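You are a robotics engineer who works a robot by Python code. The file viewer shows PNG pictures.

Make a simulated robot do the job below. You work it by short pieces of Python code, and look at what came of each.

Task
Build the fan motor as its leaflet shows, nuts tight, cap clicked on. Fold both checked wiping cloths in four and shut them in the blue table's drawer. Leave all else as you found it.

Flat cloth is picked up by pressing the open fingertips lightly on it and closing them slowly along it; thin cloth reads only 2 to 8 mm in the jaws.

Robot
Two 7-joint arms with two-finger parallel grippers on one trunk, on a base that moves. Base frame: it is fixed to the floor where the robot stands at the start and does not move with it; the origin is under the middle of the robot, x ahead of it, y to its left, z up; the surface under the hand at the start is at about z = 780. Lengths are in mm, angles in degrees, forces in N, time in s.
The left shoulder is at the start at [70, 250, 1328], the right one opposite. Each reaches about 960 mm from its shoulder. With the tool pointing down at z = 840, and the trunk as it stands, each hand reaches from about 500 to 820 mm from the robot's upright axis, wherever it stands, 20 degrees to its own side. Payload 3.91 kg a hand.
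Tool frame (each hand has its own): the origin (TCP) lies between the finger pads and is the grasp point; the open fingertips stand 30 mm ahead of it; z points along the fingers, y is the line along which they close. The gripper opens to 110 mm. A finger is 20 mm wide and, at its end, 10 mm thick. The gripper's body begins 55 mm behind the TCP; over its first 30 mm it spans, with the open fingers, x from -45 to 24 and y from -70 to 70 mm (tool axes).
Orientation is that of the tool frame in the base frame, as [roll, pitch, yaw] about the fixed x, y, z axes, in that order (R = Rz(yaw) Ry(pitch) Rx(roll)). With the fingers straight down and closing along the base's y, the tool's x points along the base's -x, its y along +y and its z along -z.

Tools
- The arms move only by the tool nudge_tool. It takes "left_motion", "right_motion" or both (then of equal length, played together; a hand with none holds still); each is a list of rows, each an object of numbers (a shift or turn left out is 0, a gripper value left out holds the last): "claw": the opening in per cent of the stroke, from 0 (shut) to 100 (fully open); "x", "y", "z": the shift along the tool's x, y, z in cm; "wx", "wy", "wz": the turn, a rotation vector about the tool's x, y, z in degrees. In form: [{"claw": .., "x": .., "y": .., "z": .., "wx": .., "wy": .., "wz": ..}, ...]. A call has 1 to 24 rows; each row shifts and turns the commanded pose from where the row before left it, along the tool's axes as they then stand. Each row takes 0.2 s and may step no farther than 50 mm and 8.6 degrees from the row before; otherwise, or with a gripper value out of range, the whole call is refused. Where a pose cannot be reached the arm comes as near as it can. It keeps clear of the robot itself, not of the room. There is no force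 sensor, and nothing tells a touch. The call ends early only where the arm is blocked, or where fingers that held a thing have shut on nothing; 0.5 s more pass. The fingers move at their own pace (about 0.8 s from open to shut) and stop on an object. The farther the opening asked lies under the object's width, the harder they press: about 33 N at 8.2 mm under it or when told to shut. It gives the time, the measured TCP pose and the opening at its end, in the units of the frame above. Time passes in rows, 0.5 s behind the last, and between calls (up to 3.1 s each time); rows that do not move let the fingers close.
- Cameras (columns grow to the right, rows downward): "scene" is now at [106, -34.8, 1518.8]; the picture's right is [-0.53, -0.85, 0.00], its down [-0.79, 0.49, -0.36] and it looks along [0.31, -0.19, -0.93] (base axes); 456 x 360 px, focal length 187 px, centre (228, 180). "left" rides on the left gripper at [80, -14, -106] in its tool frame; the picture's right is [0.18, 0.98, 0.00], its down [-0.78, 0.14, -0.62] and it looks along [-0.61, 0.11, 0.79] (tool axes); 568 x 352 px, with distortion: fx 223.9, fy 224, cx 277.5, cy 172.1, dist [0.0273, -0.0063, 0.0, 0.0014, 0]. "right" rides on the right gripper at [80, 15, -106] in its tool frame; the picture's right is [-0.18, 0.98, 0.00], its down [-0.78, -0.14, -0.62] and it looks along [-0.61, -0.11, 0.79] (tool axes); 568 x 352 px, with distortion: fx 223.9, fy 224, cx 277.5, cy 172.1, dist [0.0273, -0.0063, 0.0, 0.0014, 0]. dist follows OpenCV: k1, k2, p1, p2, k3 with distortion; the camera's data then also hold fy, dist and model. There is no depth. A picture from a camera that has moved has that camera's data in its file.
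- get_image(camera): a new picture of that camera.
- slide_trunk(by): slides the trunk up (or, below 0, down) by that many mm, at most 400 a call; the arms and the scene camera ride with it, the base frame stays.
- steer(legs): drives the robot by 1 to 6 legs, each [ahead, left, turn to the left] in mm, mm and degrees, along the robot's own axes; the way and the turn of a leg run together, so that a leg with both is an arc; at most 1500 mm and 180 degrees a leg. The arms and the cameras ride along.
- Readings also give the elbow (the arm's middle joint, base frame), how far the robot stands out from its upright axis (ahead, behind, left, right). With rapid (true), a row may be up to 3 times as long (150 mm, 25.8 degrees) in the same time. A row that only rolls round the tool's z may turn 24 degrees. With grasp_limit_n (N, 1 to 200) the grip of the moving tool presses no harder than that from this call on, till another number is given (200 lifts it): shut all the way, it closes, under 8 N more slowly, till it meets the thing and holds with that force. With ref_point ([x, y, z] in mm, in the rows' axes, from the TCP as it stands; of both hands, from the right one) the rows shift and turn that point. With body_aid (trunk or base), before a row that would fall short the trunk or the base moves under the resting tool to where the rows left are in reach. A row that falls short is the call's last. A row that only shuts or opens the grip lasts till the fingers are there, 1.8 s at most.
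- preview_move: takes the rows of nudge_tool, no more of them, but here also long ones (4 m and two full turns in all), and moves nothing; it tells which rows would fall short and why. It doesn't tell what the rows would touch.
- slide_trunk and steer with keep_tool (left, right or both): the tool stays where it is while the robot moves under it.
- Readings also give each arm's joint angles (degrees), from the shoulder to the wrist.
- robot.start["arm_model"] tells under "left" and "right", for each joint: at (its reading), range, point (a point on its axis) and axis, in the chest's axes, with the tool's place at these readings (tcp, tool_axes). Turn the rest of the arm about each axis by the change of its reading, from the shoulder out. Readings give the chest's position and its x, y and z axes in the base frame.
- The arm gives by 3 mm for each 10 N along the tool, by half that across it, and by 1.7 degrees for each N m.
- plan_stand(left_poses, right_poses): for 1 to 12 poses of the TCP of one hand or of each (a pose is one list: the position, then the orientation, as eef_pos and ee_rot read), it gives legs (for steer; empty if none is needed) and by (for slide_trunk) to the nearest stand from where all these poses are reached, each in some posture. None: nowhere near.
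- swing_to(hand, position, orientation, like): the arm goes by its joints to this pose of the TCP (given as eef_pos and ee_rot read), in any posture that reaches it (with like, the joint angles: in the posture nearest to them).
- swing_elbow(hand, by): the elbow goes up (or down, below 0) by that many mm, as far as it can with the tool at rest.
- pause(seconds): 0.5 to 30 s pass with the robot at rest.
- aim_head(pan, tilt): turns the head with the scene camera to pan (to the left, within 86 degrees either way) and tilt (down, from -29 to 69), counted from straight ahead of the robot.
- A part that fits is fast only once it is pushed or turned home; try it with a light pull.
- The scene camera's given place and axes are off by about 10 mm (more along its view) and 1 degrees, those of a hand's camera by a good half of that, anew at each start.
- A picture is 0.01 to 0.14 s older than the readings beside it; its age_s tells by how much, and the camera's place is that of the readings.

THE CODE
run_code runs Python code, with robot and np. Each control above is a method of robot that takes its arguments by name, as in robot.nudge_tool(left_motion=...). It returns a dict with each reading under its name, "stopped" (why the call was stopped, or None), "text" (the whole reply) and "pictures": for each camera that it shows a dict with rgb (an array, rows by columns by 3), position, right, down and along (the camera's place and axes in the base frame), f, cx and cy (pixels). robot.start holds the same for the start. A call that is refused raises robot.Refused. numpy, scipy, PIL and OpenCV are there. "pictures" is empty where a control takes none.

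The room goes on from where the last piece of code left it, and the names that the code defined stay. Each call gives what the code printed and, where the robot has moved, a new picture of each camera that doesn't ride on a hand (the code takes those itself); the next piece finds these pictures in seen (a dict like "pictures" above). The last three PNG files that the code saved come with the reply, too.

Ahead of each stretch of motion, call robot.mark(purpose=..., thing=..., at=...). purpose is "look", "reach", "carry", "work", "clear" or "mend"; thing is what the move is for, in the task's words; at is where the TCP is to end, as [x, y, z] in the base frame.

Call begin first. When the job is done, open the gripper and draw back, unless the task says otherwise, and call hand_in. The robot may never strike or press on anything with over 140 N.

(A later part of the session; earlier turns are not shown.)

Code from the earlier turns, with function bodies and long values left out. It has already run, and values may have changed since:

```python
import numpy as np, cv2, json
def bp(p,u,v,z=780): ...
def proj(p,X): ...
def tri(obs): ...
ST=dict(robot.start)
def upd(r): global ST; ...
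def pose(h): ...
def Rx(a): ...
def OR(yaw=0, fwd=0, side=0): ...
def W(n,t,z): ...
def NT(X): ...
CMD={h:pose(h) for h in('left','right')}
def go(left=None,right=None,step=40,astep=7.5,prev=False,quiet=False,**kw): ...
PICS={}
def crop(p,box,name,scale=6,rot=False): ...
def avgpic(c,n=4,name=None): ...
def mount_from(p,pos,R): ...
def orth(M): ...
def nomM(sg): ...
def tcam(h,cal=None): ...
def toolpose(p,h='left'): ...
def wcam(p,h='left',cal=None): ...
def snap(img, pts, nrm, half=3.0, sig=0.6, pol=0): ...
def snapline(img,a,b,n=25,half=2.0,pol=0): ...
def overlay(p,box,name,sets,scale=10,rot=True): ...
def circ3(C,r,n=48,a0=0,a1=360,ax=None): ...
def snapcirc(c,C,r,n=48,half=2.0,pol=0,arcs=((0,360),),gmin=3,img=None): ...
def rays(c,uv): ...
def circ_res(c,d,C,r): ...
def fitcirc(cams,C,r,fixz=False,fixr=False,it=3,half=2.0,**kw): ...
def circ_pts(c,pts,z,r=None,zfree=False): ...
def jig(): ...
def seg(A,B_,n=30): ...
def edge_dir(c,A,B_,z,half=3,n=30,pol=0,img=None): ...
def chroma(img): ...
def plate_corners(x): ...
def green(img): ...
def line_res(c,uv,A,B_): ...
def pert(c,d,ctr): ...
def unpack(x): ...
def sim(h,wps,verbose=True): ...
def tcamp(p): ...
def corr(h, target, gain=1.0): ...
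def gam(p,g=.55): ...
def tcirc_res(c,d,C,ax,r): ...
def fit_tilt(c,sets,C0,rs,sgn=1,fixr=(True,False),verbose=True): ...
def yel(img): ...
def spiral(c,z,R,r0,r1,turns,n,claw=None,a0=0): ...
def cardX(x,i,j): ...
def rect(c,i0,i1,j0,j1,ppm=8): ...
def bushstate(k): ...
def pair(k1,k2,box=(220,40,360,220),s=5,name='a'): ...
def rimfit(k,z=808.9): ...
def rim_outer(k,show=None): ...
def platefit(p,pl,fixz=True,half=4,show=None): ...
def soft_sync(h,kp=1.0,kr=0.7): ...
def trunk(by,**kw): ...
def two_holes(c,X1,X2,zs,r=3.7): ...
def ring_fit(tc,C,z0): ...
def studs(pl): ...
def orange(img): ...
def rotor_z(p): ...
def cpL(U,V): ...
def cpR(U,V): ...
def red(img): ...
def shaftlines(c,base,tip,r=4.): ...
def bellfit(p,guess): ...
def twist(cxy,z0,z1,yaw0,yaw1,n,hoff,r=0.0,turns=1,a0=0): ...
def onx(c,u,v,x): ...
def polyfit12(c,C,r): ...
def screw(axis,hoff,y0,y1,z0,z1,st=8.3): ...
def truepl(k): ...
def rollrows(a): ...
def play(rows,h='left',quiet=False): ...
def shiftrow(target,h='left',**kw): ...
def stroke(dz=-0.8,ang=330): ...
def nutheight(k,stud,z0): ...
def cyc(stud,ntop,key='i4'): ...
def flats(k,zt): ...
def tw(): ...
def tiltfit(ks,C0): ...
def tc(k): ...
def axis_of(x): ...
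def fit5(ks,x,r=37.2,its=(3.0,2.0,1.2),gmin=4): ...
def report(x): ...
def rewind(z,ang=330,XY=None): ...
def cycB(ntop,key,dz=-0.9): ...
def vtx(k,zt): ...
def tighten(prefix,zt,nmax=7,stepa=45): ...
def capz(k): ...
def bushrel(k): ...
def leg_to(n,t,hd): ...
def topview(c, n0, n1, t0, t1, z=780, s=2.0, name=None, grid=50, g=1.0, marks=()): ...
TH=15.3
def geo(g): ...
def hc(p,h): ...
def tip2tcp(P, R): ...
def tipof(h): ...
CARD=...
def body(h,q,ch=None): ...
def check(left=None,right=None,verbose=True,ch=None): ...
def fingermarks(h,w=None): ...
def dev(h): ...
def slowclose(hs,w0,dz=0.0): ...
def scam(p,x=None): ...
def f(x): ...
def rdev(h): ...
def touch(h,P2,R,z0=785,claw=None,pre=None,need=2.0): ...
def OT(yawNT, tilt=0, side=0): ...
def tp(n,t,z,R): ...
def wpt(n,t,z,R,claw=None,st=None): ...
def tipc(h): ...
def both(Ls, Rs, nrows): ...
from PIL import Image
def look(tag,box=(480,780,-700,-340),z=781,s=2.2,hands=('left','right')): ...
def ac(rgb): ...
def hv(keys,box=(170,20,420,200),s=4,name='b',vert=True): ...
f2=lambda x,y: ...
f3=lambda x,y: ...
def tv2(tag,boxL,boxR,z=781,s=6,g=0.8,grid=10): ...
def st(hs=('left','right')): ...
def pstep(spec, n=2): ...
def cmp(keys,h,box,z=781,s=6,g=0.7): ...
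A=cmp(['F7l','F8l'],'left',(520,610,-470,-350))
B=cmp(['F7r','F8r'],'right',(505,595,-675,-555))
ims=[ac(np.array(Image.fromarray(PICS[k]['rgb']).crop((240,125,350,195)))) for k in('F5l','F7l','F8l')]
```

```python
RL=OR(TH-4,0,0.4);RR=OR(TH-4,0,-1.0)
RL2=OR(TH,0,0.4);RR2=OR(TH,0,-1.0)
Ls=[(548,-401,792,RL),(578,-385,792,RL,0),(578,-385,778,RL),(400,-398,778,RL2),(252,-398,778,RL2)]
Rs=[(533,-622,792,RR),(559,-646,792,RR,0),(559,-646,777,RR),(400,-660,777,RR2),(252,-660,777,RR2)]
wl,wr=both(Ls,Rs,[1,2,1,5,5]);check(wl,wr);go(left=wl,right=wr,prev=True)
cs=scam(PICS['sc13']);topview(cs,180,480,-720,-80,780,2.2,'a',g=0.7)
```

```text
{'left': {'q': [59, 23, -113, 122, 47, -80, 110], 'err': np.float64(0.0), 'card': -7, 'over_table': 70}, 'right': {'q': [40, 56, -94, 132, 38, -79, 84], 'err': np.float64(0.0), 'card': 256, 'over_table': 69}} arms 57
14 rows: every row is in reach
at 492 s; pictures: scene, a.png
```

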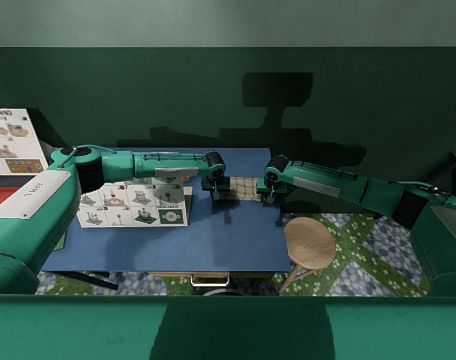

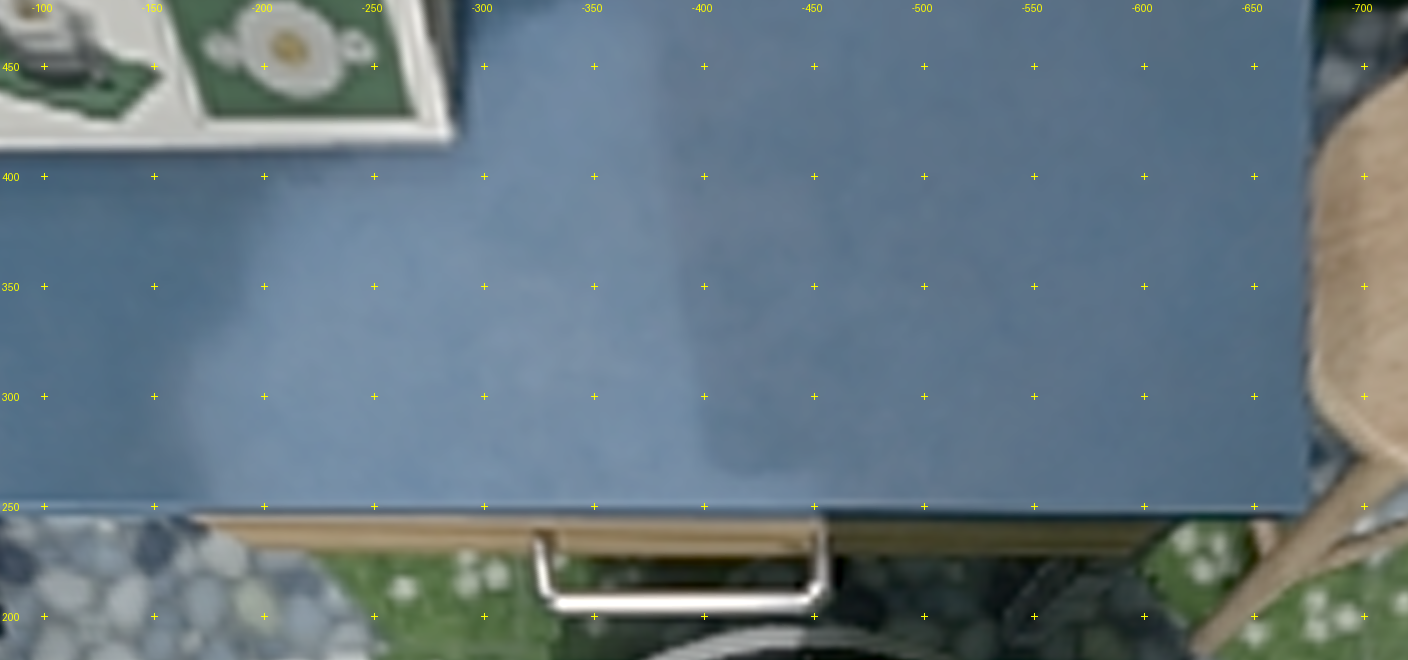

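```python
RL=OT(-4,0,12);RL2=OT(0,0,12);RR=OT(-4,0,0);RR2=OT(0,0,0)
Ls=[(552,-401,795,OT(-4,0,3),30),(582,-388,795,RL,0),(582,-388,780,RL),(420,-398,780,RL2),(254,-398,780,RL2)]
Rs=[(535,-624,794,RR,30),(563,-648,794,RR,0),(563,-648,777.5,RR),(410,-659,777.5,RR2),(254,-659,777.5,RR2)]
for k in(1,2,3,4,5):
    wl,wr=both(Ls[:k],Rs[:k],[1,3,1,5,5][:k]);check(wl,wr)
print(np.array([NT(x) for x in CARD]).min(0),np.array([NT(x) for x in CARD]).max(0))
```

```text
{'left': {'q': [71, 16, -103, 80, 73, -72, 65], 'err': np.float64(0.0), 'card': 23, 'over_table': 85}, 'right': {'q': [57, 37, -83, 93, 63, -78, 61], 'err': np.float64(0.0), 'card': 260, 'over_table': 87}} arms 56
{'left': {'q': [73, 11, -106, 71, 74, -78, 62], 'err': np.float64(0.0), 'card': 20, 'over_table': 76}, 'right': {'q': [58, 37, -83, 88, 65, -77, 56], 'err': np.float64(0.0), 'card': 260, 'over_table': 87}} arms 56
{'left': {'q': [72, 10, -106, 70, 73, -77, 62], 'err': np.float64(0.0), 'card': 16, 'over_table': 61}, 'right': {'q': [57, 37, -83, 86, 64, -75, 55], 'err': np.float64(0.0), 'card': 260, 'over_table': 70}} arms 56
{'left': {'q': [69, 16, -110, 98, 65, -81, 90], 'err': np.float64(0.0), 'card': 16, 'over_table': 61}, 'right': {'q': [50, 49, -87, 112, 55, -75, 67], 'err': np.float64(0.0), 'card': 260, 'over_table': 70}} arms 56
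{'left': {'q': [62, 14, -115, 118, 55, -88, 113], 'err': np.float64(0.0), 'card': 16, 'over_table': 61}, 'right': {'q': [40, 56, -93, 132, 38, -77, 83], 'err': np.float64(0.0), 'card': 260, 'over_table': 70}} arms 56
[ 421. -288.  780.] [ 610.  146. 1043.]
at 492 s; pictures: none, as the robot has not moved
```

```python
RL=OT(-4,0,8);RL2=OT(0,0,8)
Ls=[(552,-401,795,OT(-4,0,3),30),(582,-384,795,RL,0),(582,-384,789,RL),(582,-384,780,RL),(510,-392,780,OT(-3,0,8))]
Rs=[(535,-624,794,RR,30),(563,-648,794,RR,0),(563,-648,788,RR),(563,-648,777.5,RR),(496,-656,777.5,OT(-3,0,0))]
wl,wr=both(Ls,Rs,[1,3,2,1,4]);check(wl,wr)
robot.mark(purpose='work',thing='beige checked cloth: slide it to the table edge',at=list(map(float,tp(254,-659,778,RR2))))
go(left=wl,right=wr,quiet=True);st()
look('F9',box=(400,700,-700,-340))
```

```text
{'left': {'q': [71, 16, -107, 86, 70, -75, 73], 'err': np.float64(0.0), 'card': 8, 'over_table': 65}, 'right': {'q': [54, 43, -84, 99, 61, -75, 61], 'err': np.float64(0.0), 'card': 260, 'over_table': 70}} arms 56
l tip [ 510.4 -390.1  782.4] dev [-0.3  1.9  2.4] rdev [-0.01 -0.23  0.1 ] w 0.0 | r tip [ 496.1 -655.2  781.6] dev [-0.3  0.8  4.1] rdev [ 0.  -0.3 -0. ] w 0.0
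at 494 s; pictures: scene, a.png, b.png
```

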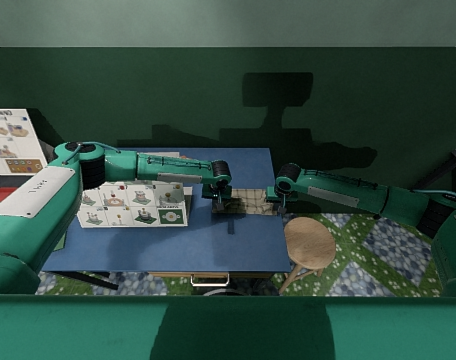

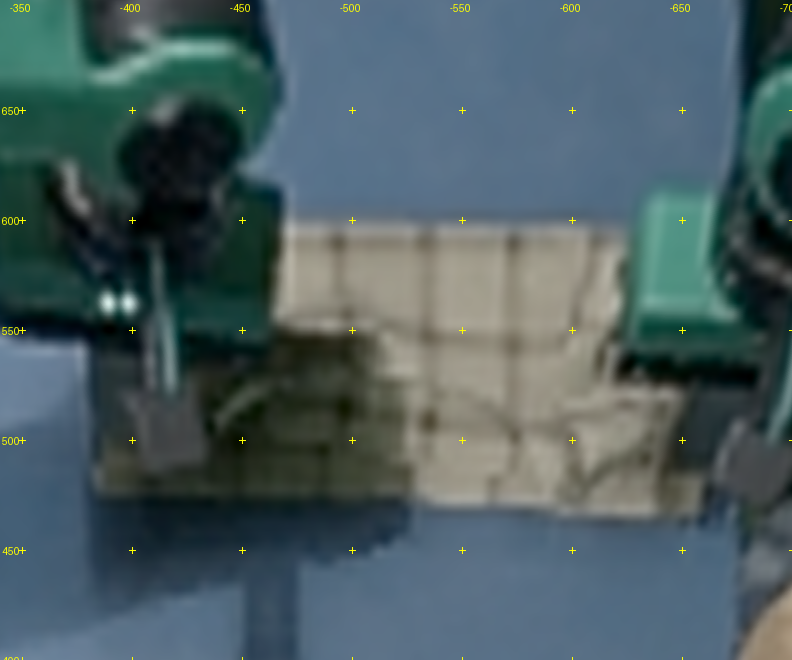

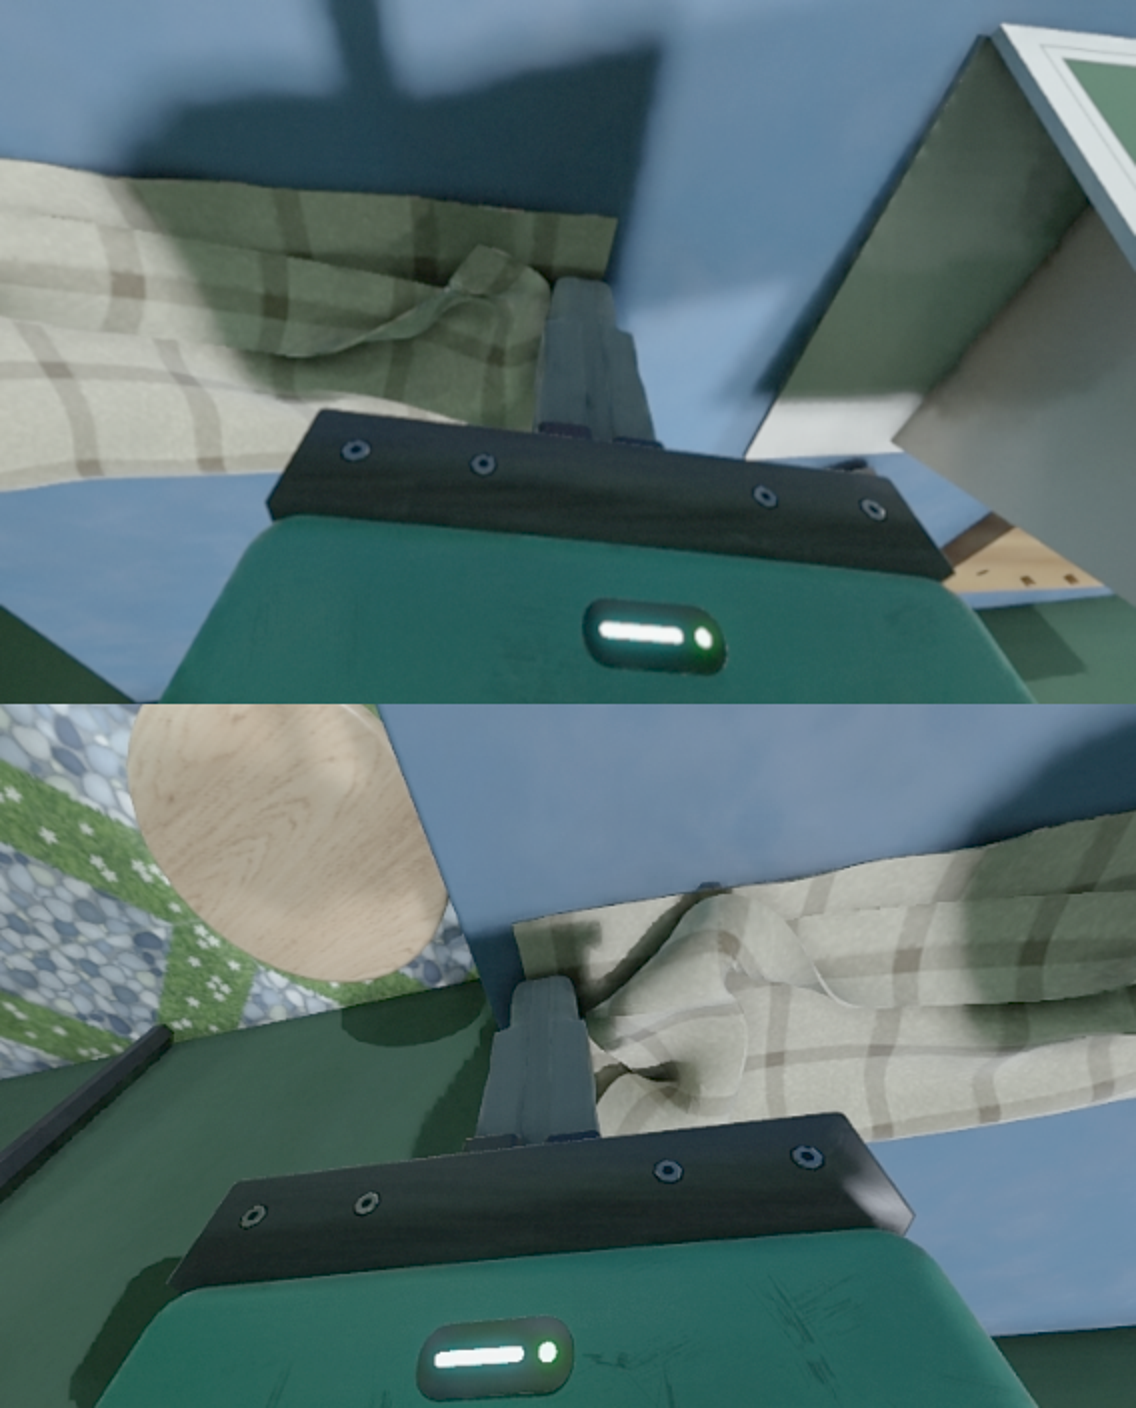

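```python
Ls=[(400,-394,779.2,OT(-1,0,6)),(285,-392,778.6,OT(0,0,4)),(256,-392,778.6,OT(0,0,4))]
Rs=[(392,-659,777,OT(-1,0,0)),(281,-657,777,RR2),(252,-657,777,RR2)]
wl,wr=both(Ls,Rs,[4,4,2]);check(wl,wr)
go(left=wl,right=wr,quiet=True);st()
look('G1',box=(160,460,-700,-340))
```

```text
{'left': {'q': [61, 21, -115, 121, 50, -82, 111], 'err': np.float64(0.0), 'card': 39, 'over_table': 66}, 'right': {'q': [39, 56, -93, 132, 38, -78, 83], 'err': np.float64(0.0), 'card': 288, 'over_table': 70}} arms 89
l tip [ 255.7 -391.   781.2] dev [-0.7  0.9  2.6] rdev [ 0.1  -0.22  0.29] w 0.0 | r tip [ 251.5 -655.9  780.9] dev [-0.8  0.8  3.9] rdev [-0.2 -0.2  0.1] w 0.0
at 497 s; pictures: scene, a.png, b.png
```

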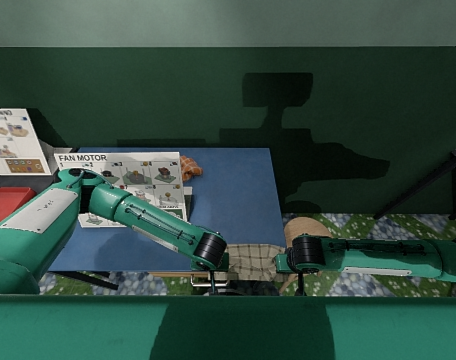

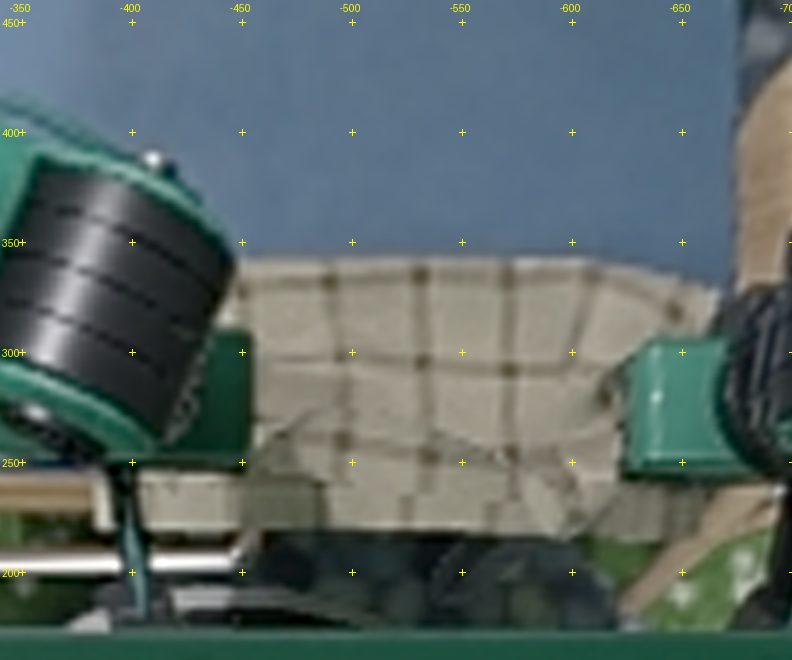

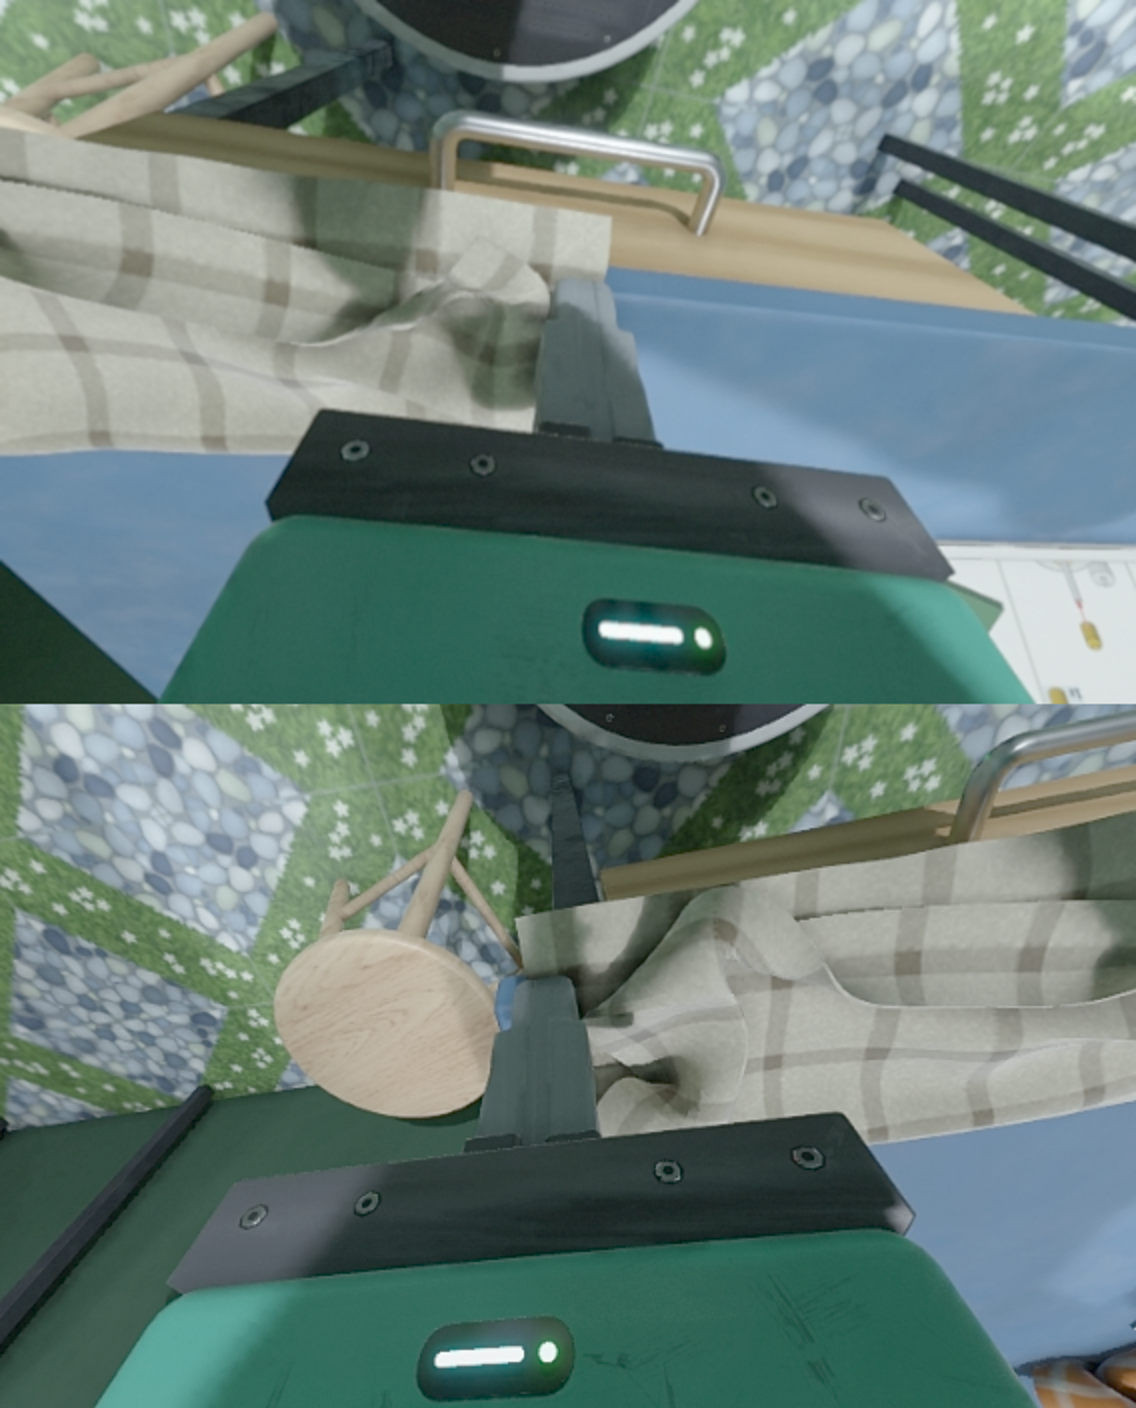

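```python
cs=scam(PICS['G1s']);cl=hc(PICS['G1l'],'left');cr=hc(PICS['G1r'],'right');c13=scam(PICS['sc13'])
def sp(c,n,t,z=780): return tuple(proj(c,W(n,t,z))[0])
print('handle right bend',[ (NT(X),r) for X,r in [tri([(cl,449/2,124/2),(cr,1003/2,(752-704)/2),(c13,*sp(c13,208,-450))])]])
print('handle left bend',[ (NT(X),r) for X,r in [tri([(cl,712/2,168/2),(c13,*sp(c13,208,-331))])]])
print('handle left foot',[ (NT(X),r) for X,r in [tri([(cl,700/2,233/2),(c13,*sp(c13,238,-325))])]])
print('drawer lower left',[ (NT(X),r) for X,r in [tri([(cl,885/2,221/2),(c13,*sp(c13,229,-178))])]])
print('drawer lower right',[ (NT(X),r) for X,r in [tri([(cr,601/2,(872-704)/2),(c13,*sp(c13,228,-593))])]])
print('corner L',NT(bp(cl,611/2,217/2,780)),'corner R',NT(bp(cr,516/2,(917-704)/2,780)))
ims=[np.array(topview(cs,580,870,-400,-130,795,2.6,None,g=0.8)),np.array(topview(hc(PICS['F2l'],'left'),580,870,-400,-130,795,2.6,None,g=0.8))]
Image.fromarray(np.hstack(ims)).save('a.png')
print([k for k in PICS])
```

```text
handle right bend [(array([ 223.6, -449.5,  681.1]), [array([ 0.2, -2.5]), array([ 0.6, -0.2]), array([ 0.1, -0.7])])]
handle left bend [(array([ 222.9, -315.5,  686.7]), [array([ 1.5, -2.2]), array([ 0.3, -0.7])])]
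handle left foot [(array([ 255.7, -310.4,  692.1]), [array([ 1.9, -1.7]), array([ 0.4, -0.6])])]
drawer lower left [(array([268.2, -99. , 572.8]), [array([ 2.4, -2.9]), array([ 0.5, -1.3])])]
drawer lower right [(array([ 254.7, -622.9,  632. ]), [array([ 1. , -2.5]), array([ 0.3, -0.7])])]
corner L [ 222.1 -386.4  780. ] corner R [ 219.4 -659.8  780. ]
['leaf1', 'sc1', 'over1', 'sc2', 'over2', 'rb1', 'rb2', 'rb3', 'rb4', 'rb5', 'j1', 'j2', 'j3', 'j4', 'j5', 'j6', 'sc3', 'k1', 'k2', 'k3', 'k4', 'j7', 'j8', 'j9', 'j10', 'j11', 'j12', 'j13', 'j14', 'j15', 'j16', 'j17', 'j18', 'j19', 'j20', 'j21', 'j22', 'j23', 'j24', 'j25', 'sc4', 's1', 's2', 's3', 's4', 's5', 's6', 's7', 's8', 's9', 's10', 'r1', 'r2', 'r3', 'r4', 'r5', 'r6', 'r7', 'r8', 'r9', 'd1', 'd2', 'd3', 'd4', 'd5', 'd6', 'd7', 'd8', 'd9', 'e0', 'e1', 'e2', 'e3', 'e4', 'e5', 'e6', 'e7', 'f0', 'f1', 'f2', 'f3', 'f4', 'f5', 'g0', 'g1', 'g2', 'g3', 'g4', 'g5', 'g6', 'g7', 'g8', 'g9', 'g10', 'g11', 'g12', 'g13', 'g14', 'g15', 'h0', 'h1', 'h2', 'h3', 'h4', 'h5', 'h6', 'h7', 'h8', 'h9', 'h10', 'i0', 'i1', 'i2', 'i3', 'i4', 'j0', 'R0', 'j4a', 'jj0', 'jj1', 'jj2', 'l0', 'l1', 'l2', 'l3', 'l4', 'l5', 'l6', 'l7', 'l8', 'm0', 'm1', 'm2', 'm3', 'n1e', 'n1', 'n2e', 'n2', 'n3e', 'n3', 'n4e', 'n4', 'o0', 'o1', 'o2', 'o3', 'o4', 'o5', 'o6', 'o7', 'o8', 'p0', 'p1', 'p180', 'p220', 'p260', 'p300', 'q0', 'q1', 'q2', 'q3', 't0', 't1', 't2', 't3', 't4', 't5', 't6', 't7', 't8', 't9', 't10', 't11', 't12', 'sc5', 't13', 'u0', 'u1', 'u2', 'u3', 'u4', 'u5', 'u6', 'u8', 'sc6', 'sc7', 'B0', 'B1', 'B2', 'B3', 'B4', 'B5', 'B6', 'B7', 'B8', 'B9', 'C0', 'sc8', 'C1', 'C2', 'C3', 'C4', 'C5', 'C6', 'C7', 'C8', 'C9', 'sc9', 'D0', 'D1', 'sc10', 'D2', 'D3', 'sc11', 'D4', 'D5', 'sc12', 'D6', 'D7', 'sc13', 'D8', 'D9', 'F1s', 'F1l', 'F1r', 'F2s', 'F2l', 'F2r',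 'F3l', 'F3r', 'F4l', 'F4r', 'F5l', 'F5r', 'F6l', 'F6r', 'F7l', 'F7r', 'F8l', 'F8r', 'F9s', 'F9l', 'F9r', 'G1s', 'G1l', 'G1r']
at 497 s; pictures: a.png
```

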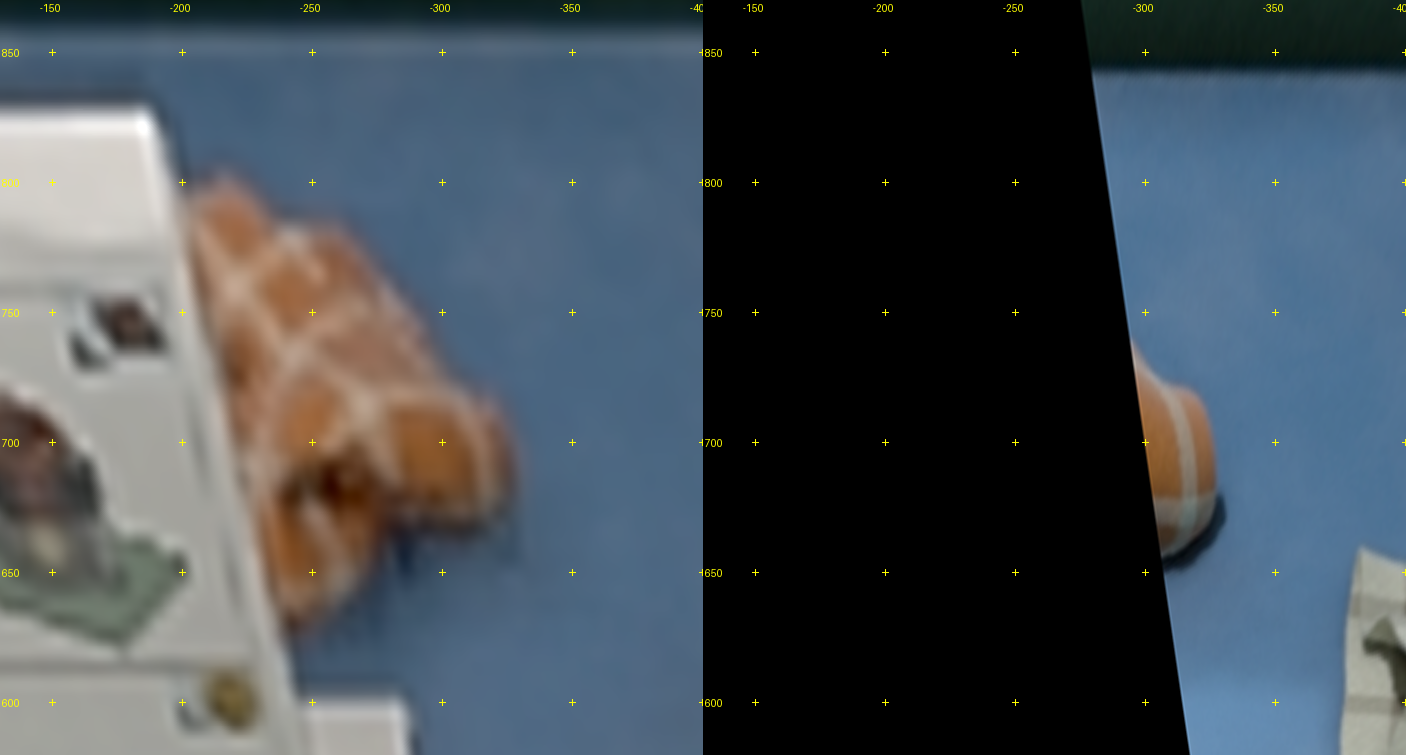

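```python
RO=OR(TH+72,33,0)
Rs=[(258,-657,815,RR2),(470,-560,880,OR(TH+35,15,0),40),(680,-350,845,RO,72)]
Ls=[(260,-392,815,OT(0,0,4)),(275,-370,860,OT(0,5,0)),(285,-350,880,OT(0,10,0))]
wl,wr=both(Ls,Rs,[2,7,8]);check(wl,wr);go(left=wl,right=wr,prev=True)
w1,w2=both(Ls+[Ls[-1]],Rs+[(693,-303,792,RO)],[2,7,8,3]);check(w1,w2);go(left=w1,right=w2,prev=True)
```

```text
{'left': {'q': [71, 30, -112, 138, 46, -87, 114], 'err': np.float64(0.0), 'card': 139, 'over_table': 86}, 'right': {'q': [63, 9, -81, 60, 79, -50, -28], 'err': np.float64(0.0), 'card': 95, 'over_table': 89}} arms 84
17 rows: every row is in reach
{'left': {'q': [71, 30, -112, 138, 46, -87, 114], 'err': np.float64(0.0), 'card': 139, 'over_table': 86}, 'right': {'q': [60, -2, -80, 41, 82, -47, -38], 'err': np.float64(0.0), 'card': 67, 'over_table': 56}} arms 84
20 rows: every row is in reach
at 497 s; pictures: scene
```

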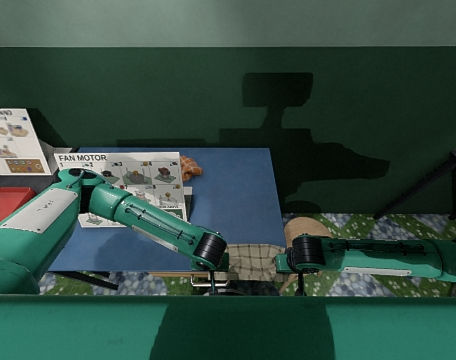

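```python
Ls=[(260,-392,815,OT(0,0,4)),(275,-370,845,OT(0,3,0)),(290,-345,855,OT(0,5,0))]
wl,wr=both(Ls,Rs,[2,7,8]);check(wl,wr)
robot.mark(purpose='reach',thing='orange checked cloth',at=list(map(float,tp(693,-303,792,RO))))
go(left=wl,right=wr,astep=8.5)
p=avgpic('right',3,'G2r');Image.fromarray(gam(p)['rgb']).resize((1420,880),Image.BICUBIC).save('b.png')
topview(hc(p,'right'),580,870,-400,-100,795,3,'a',g=0.8,marks=fingermarks('right'));
```

```text
{'left': {'q': [70, 32, -112, 133, 50, -81, 109], 'err': np.float64(0.0), 'card': 139, 'over_table': 86}, 'right': {'q': [63, 9, -81, 60, 79, -50, -28], 'err': np.float64(0.0), 'card': 95, 'over_table': 89}} arms 84
left pos [ 367.1 -255.7  886. ] NT [ 286.6 -343.5  886. ] rpy [180.0, 4.9, -164.6] w 0.0 | meas-cmd [-1.1  1.3  0.5] [-0.   0.1  0.1] q [69.7, 32.1, -111.9, 134.3, 49.4, -82.1, 109.4] elb [351.0, 100.8, 1150.0]
right pos [ 746.  -174.7  872.6] NT [ 673.5 -365.4  872.6] rpy [-179.9, 33.0, -92.6] w 72.0 | meas-cmd [-1.5  0.1  1.9] [-0.  -0.1  0. ] q [63.3, 9.9, -81.7, 62.0, 78.7, -49.9, -25.6] elb [582.0, -608.7, 1103.0]
at 501 s; pictures: scene, b.png, a.png
```

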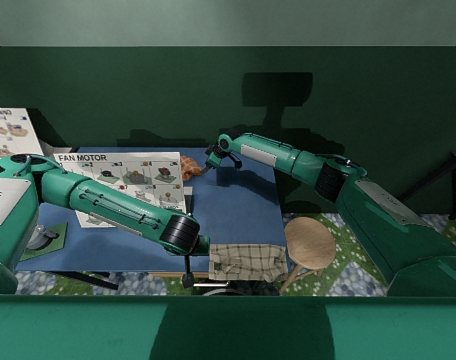

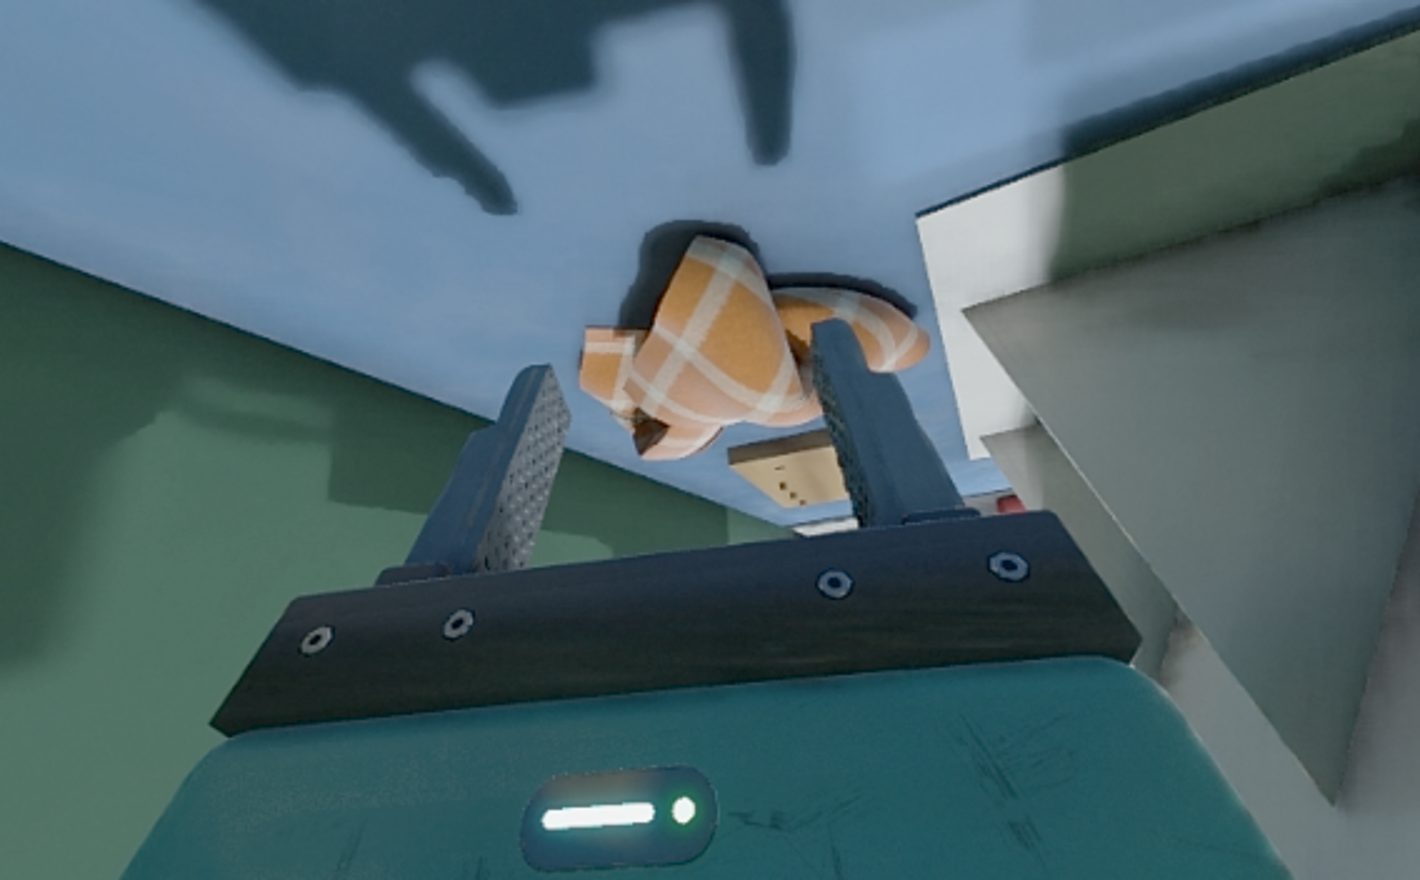

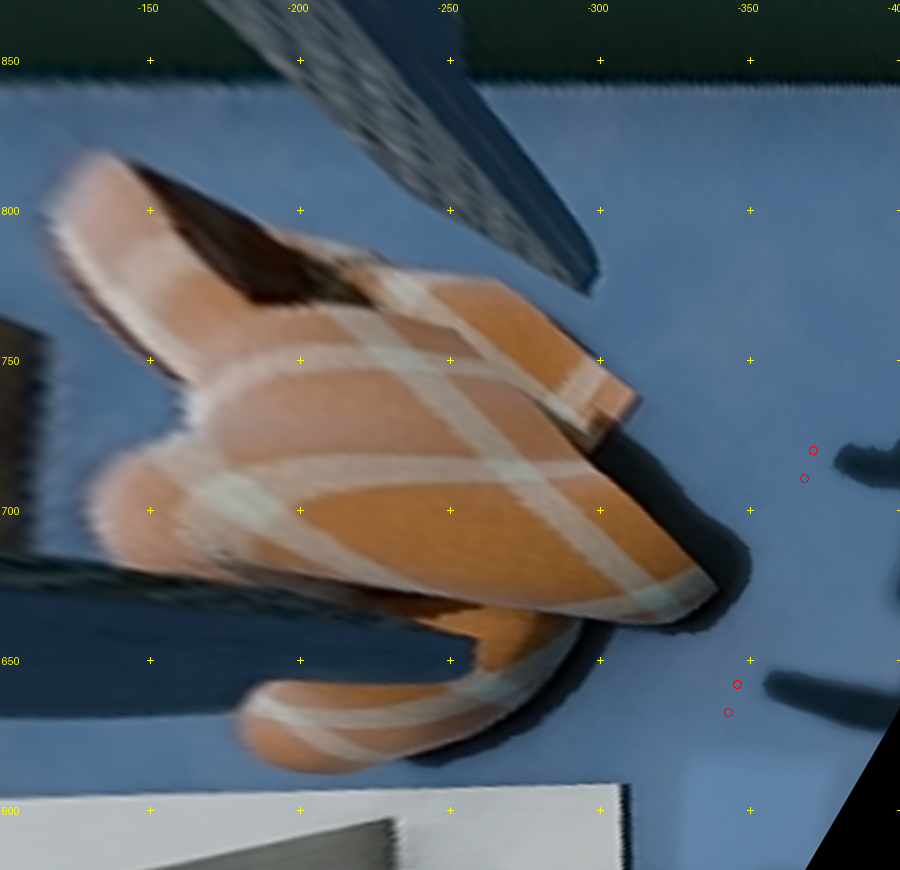

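```python
cr=hc(PICS['G2r'],'right');c2=hc(PICS['F2l'],'left');p=avgpic('scene',4,'G2s');cs=scam(p)
print('flat corner',NT(bp(cr,585/2.5,326/2.5,781)),NT(bp(cr,648/2.5,328/2.5,781)))
for nm,o in [('tipcross',[(cr,736/2.5,262/2.5),(c2,*sp(c2,672,-316,795))]),('tipcross s',[(cr,736/2.5,262/2.5),(cs,*sp(cs,674,-316,795))]),('cross2',[(cr,688/2.5,350/2.5),(cs,*sp(cs,716,-312,795))]),('cross3',[(cr,770/2.5,403/2.5),(cs,*sp(cs,716,-270,795))]),('tip',[(cr,698/2.5,237/2.5),(c2,*sp(c2,685,-327,795))])]:
    X,r=tri(o);print(nm,NT(X),r)
A=Image.fromarray(gam(PICS['G2r'])['rgb']).crop((220,75,390,195)).rotate(180).resize((1190,840),Image.BICUBIC);A.save('a.png')
B=Image.fromarray(gam(PICS['D6'])['rgb']).crop((360,0,460,50)).resize((800,400),Image.BICUBIC);C=Image.fromarray(gam(PICS['F2l'])['rgb']).crop((370,0,470,50)).resize((800,400),Image.BICUBIC)
Image.fromarray(np.vstack([B,C])).save('b.png')
```

```text
flat corner [ 752.  -293.4  781. ] [ 729.2 -274.9  781. ]
tipcross [ 669.4 -316.7  795.4] [array([-0.5,  1.6]), array([-1.6,  0.4])]
tipcross s [ 670.1 -317.   796.2] [array([-1.4,  2.4]), array([0.1, 0.5])]
cross2 [ 690.9 -317.8  823.4] [array([-0.4,  0.5]), array([-0. ,  0.1])]
cross3 [ 675.6 -281.7  838. ] [array([-1.6,  2.1]), array([0. , 0.6])]
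tip [ 679.5 -329.1  793.2] [array([-1.7,  6.2]), array([-5.4,  1.5])]
at 501 s; pictures: a.png, b.png
```

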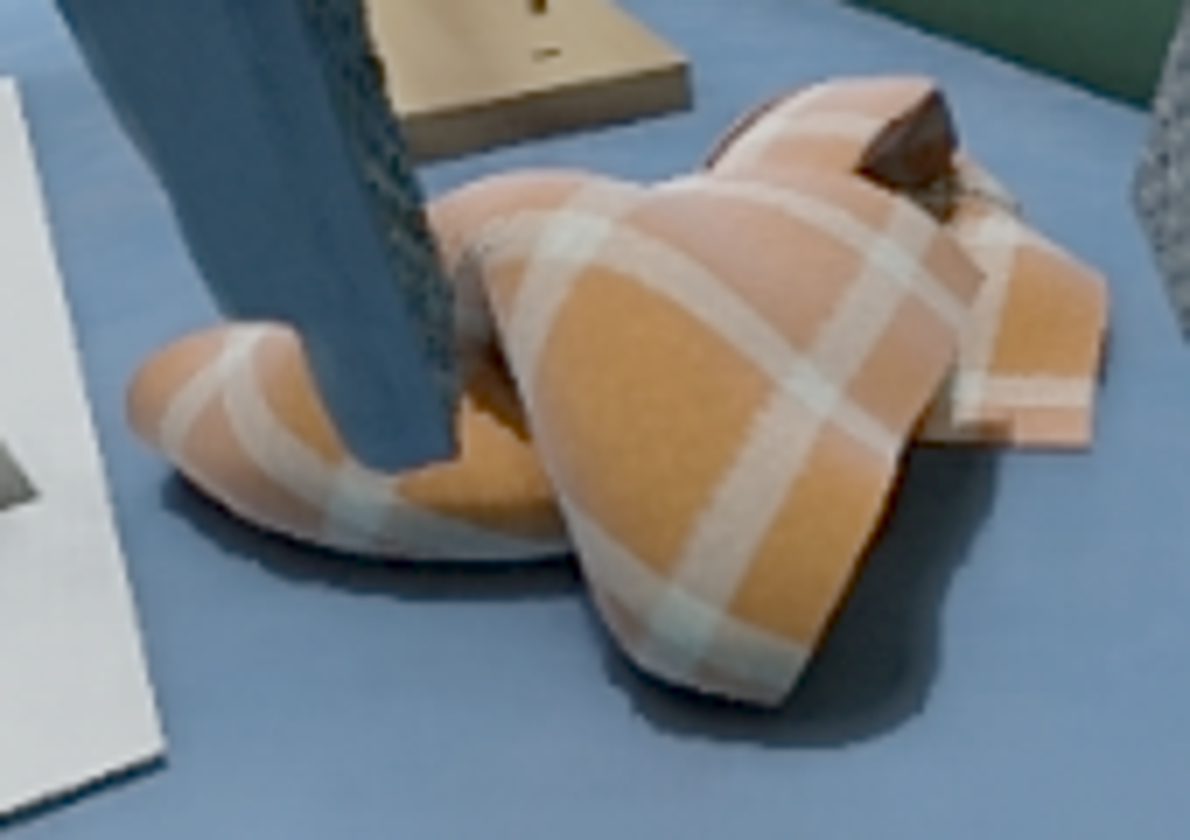

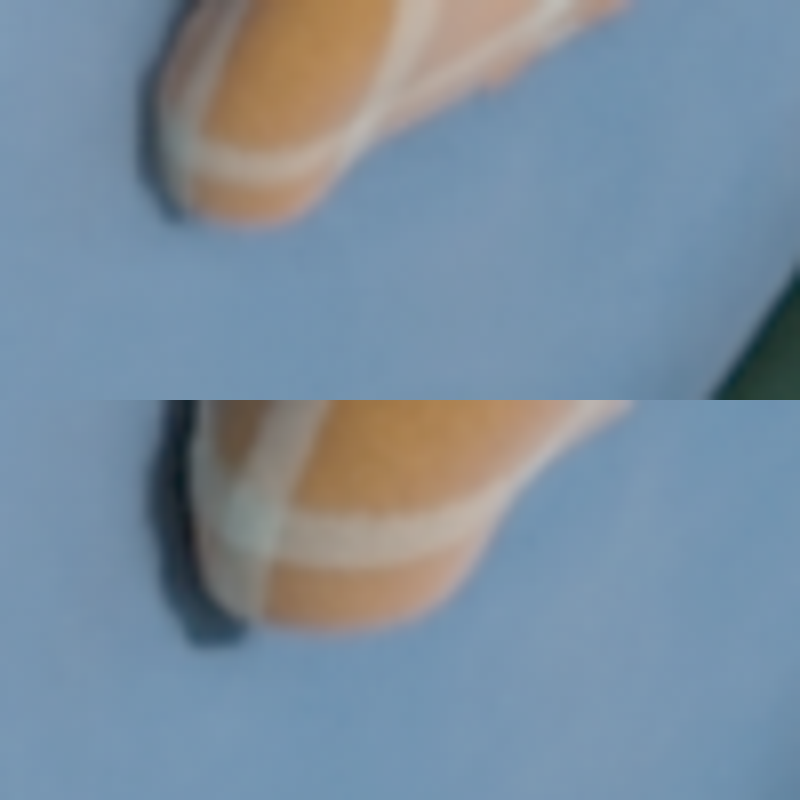

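```python
go(right=[wpt(686,-328,815,RO,None,25.),wpt(692,-308,797,RO,None,15.)],quiet=True)
upd(robot.nudge_tool(right_motion=[{'claw':40},{'claw':20},{'claw':0}]));st(('right',))
if ST['right_grip_width']>0.8:
    w=[wpt(690,-345,830,RO,None,20.),wpt(675,-440,920,OR(TH+55,33,0),None,30.),wpt(640,-510,1040,OR(TH+35,35,0),None,30.),wpt(620,-530,1130,OR(TH+25,38,0),None,25.)]
    check(None,w)
    robot.mark(purpose='carry',thing='orange checked cloth: lift it out so that it unfolds',at=list(map(float,w[-1][0])))
    go(right=w)
    p=avgpic('scene',4,'G3s');crop(gam(p),(170,100,300,240),'a',7)
    p=avgpic('right',3,'G3r');Image.fromarray(gam(p)['rgb']).resize((1136,704),Image.BICUBIC).save('b.png')
```

```text
r tip [ 689.  -315.   794.3] dev [-0.8  0.4  2.4] rdev [ 0.19  0.2  -0.17] w 3.0
{'left': {'q': [70, 32, -112, 134, 50, -82, 109], 'err': np.float64(0.0), 'card': 149, 'over_table': 148}, 'right': {'q': [78, 39, -71, 112, 58, -77, 47], 'err': np.float64(0.0), 'card': 77, 'over_table': 72}} arms 212
right pos [ 721.7 -359.4 1156.8] NT [ 601.3 -537.1 1156.8] rpy [-179.9, 37.9, -139.5] w 2.8 | meas-cmd [-1.8  0.4  2.7] [-0.1  0.   0.1] q [80.5, 38.6, -73.8, 112.8, 58.9, -76.4, 48.2] elb [597.9, -796.9, 1230.9]
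at 516 s; pictures: scene, a.png, b.png
```

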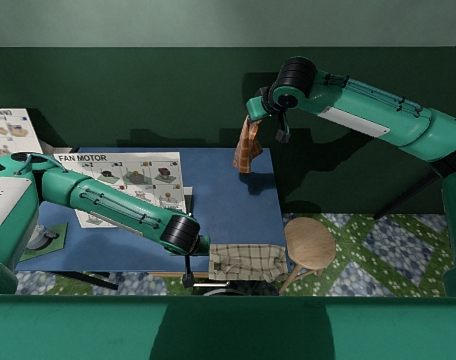

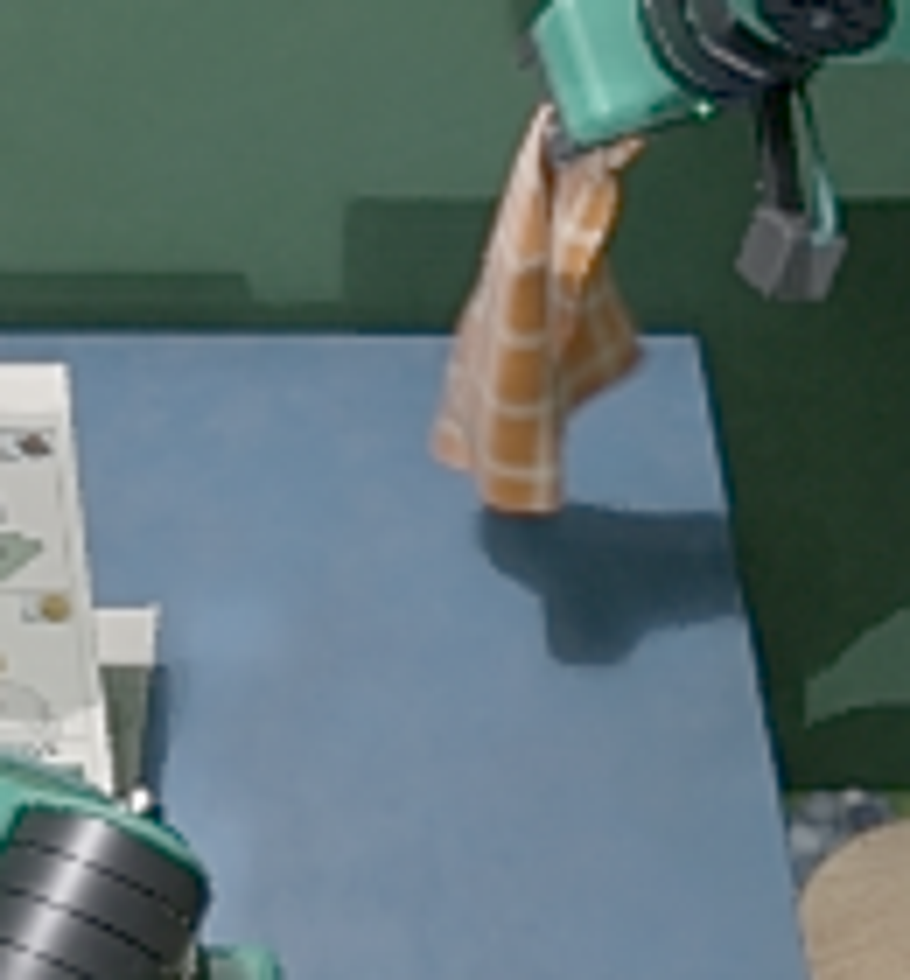

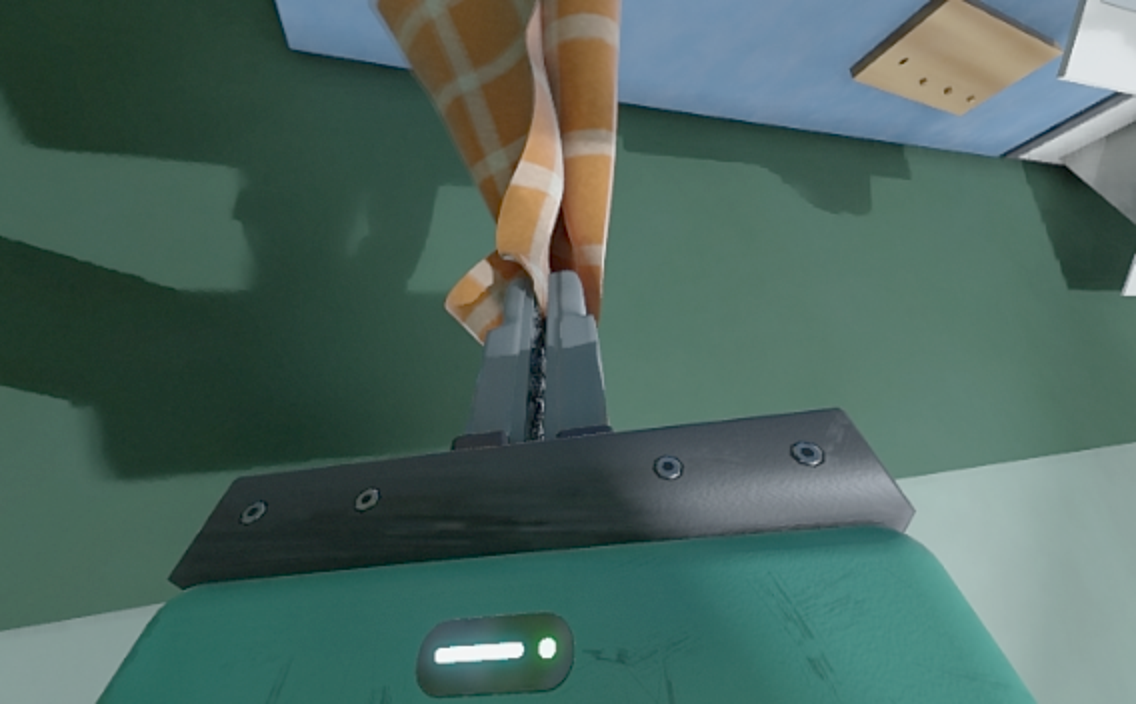

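```python
p=avgpic('left',3,'G3l');Image.fromarray(gam(p)['rgb']).resize((1136,704),Image.BICUBIC).save('b.png')
p=avgpic('scene',8,'G3s');Image.fromarray(ac(gam(p)['rgb'][105:180,222:275])).resize((53*14,75*14),Image.BICUBIC).save('a.png')
p=avgpic('right',4,'G3r');Image.fromarray(gam(p)['rgb']).crop((170,0,330,190)).rotate(180).resize((960,1140),Image.BICUBIC).save('c.png')
cs=scam(PICS['G3s']);cr=hc(PICS['G3r'],'right')
X,r=tri([(cs,170+643/7-.5,100+143/7-.5),(cr,223,151.5)]);print(NT(X),r,(pose('right')[1].T@(X-pose('right')[0])).round(1))
```

```text
[ 634.3 -562.6 1128.5] [array([ 0.2, -0.1]), array([ 0.7, -0.6])] [  2.4 -37.1  34. ]
at 516 s; pictures: b.png, a.png, c.png
```

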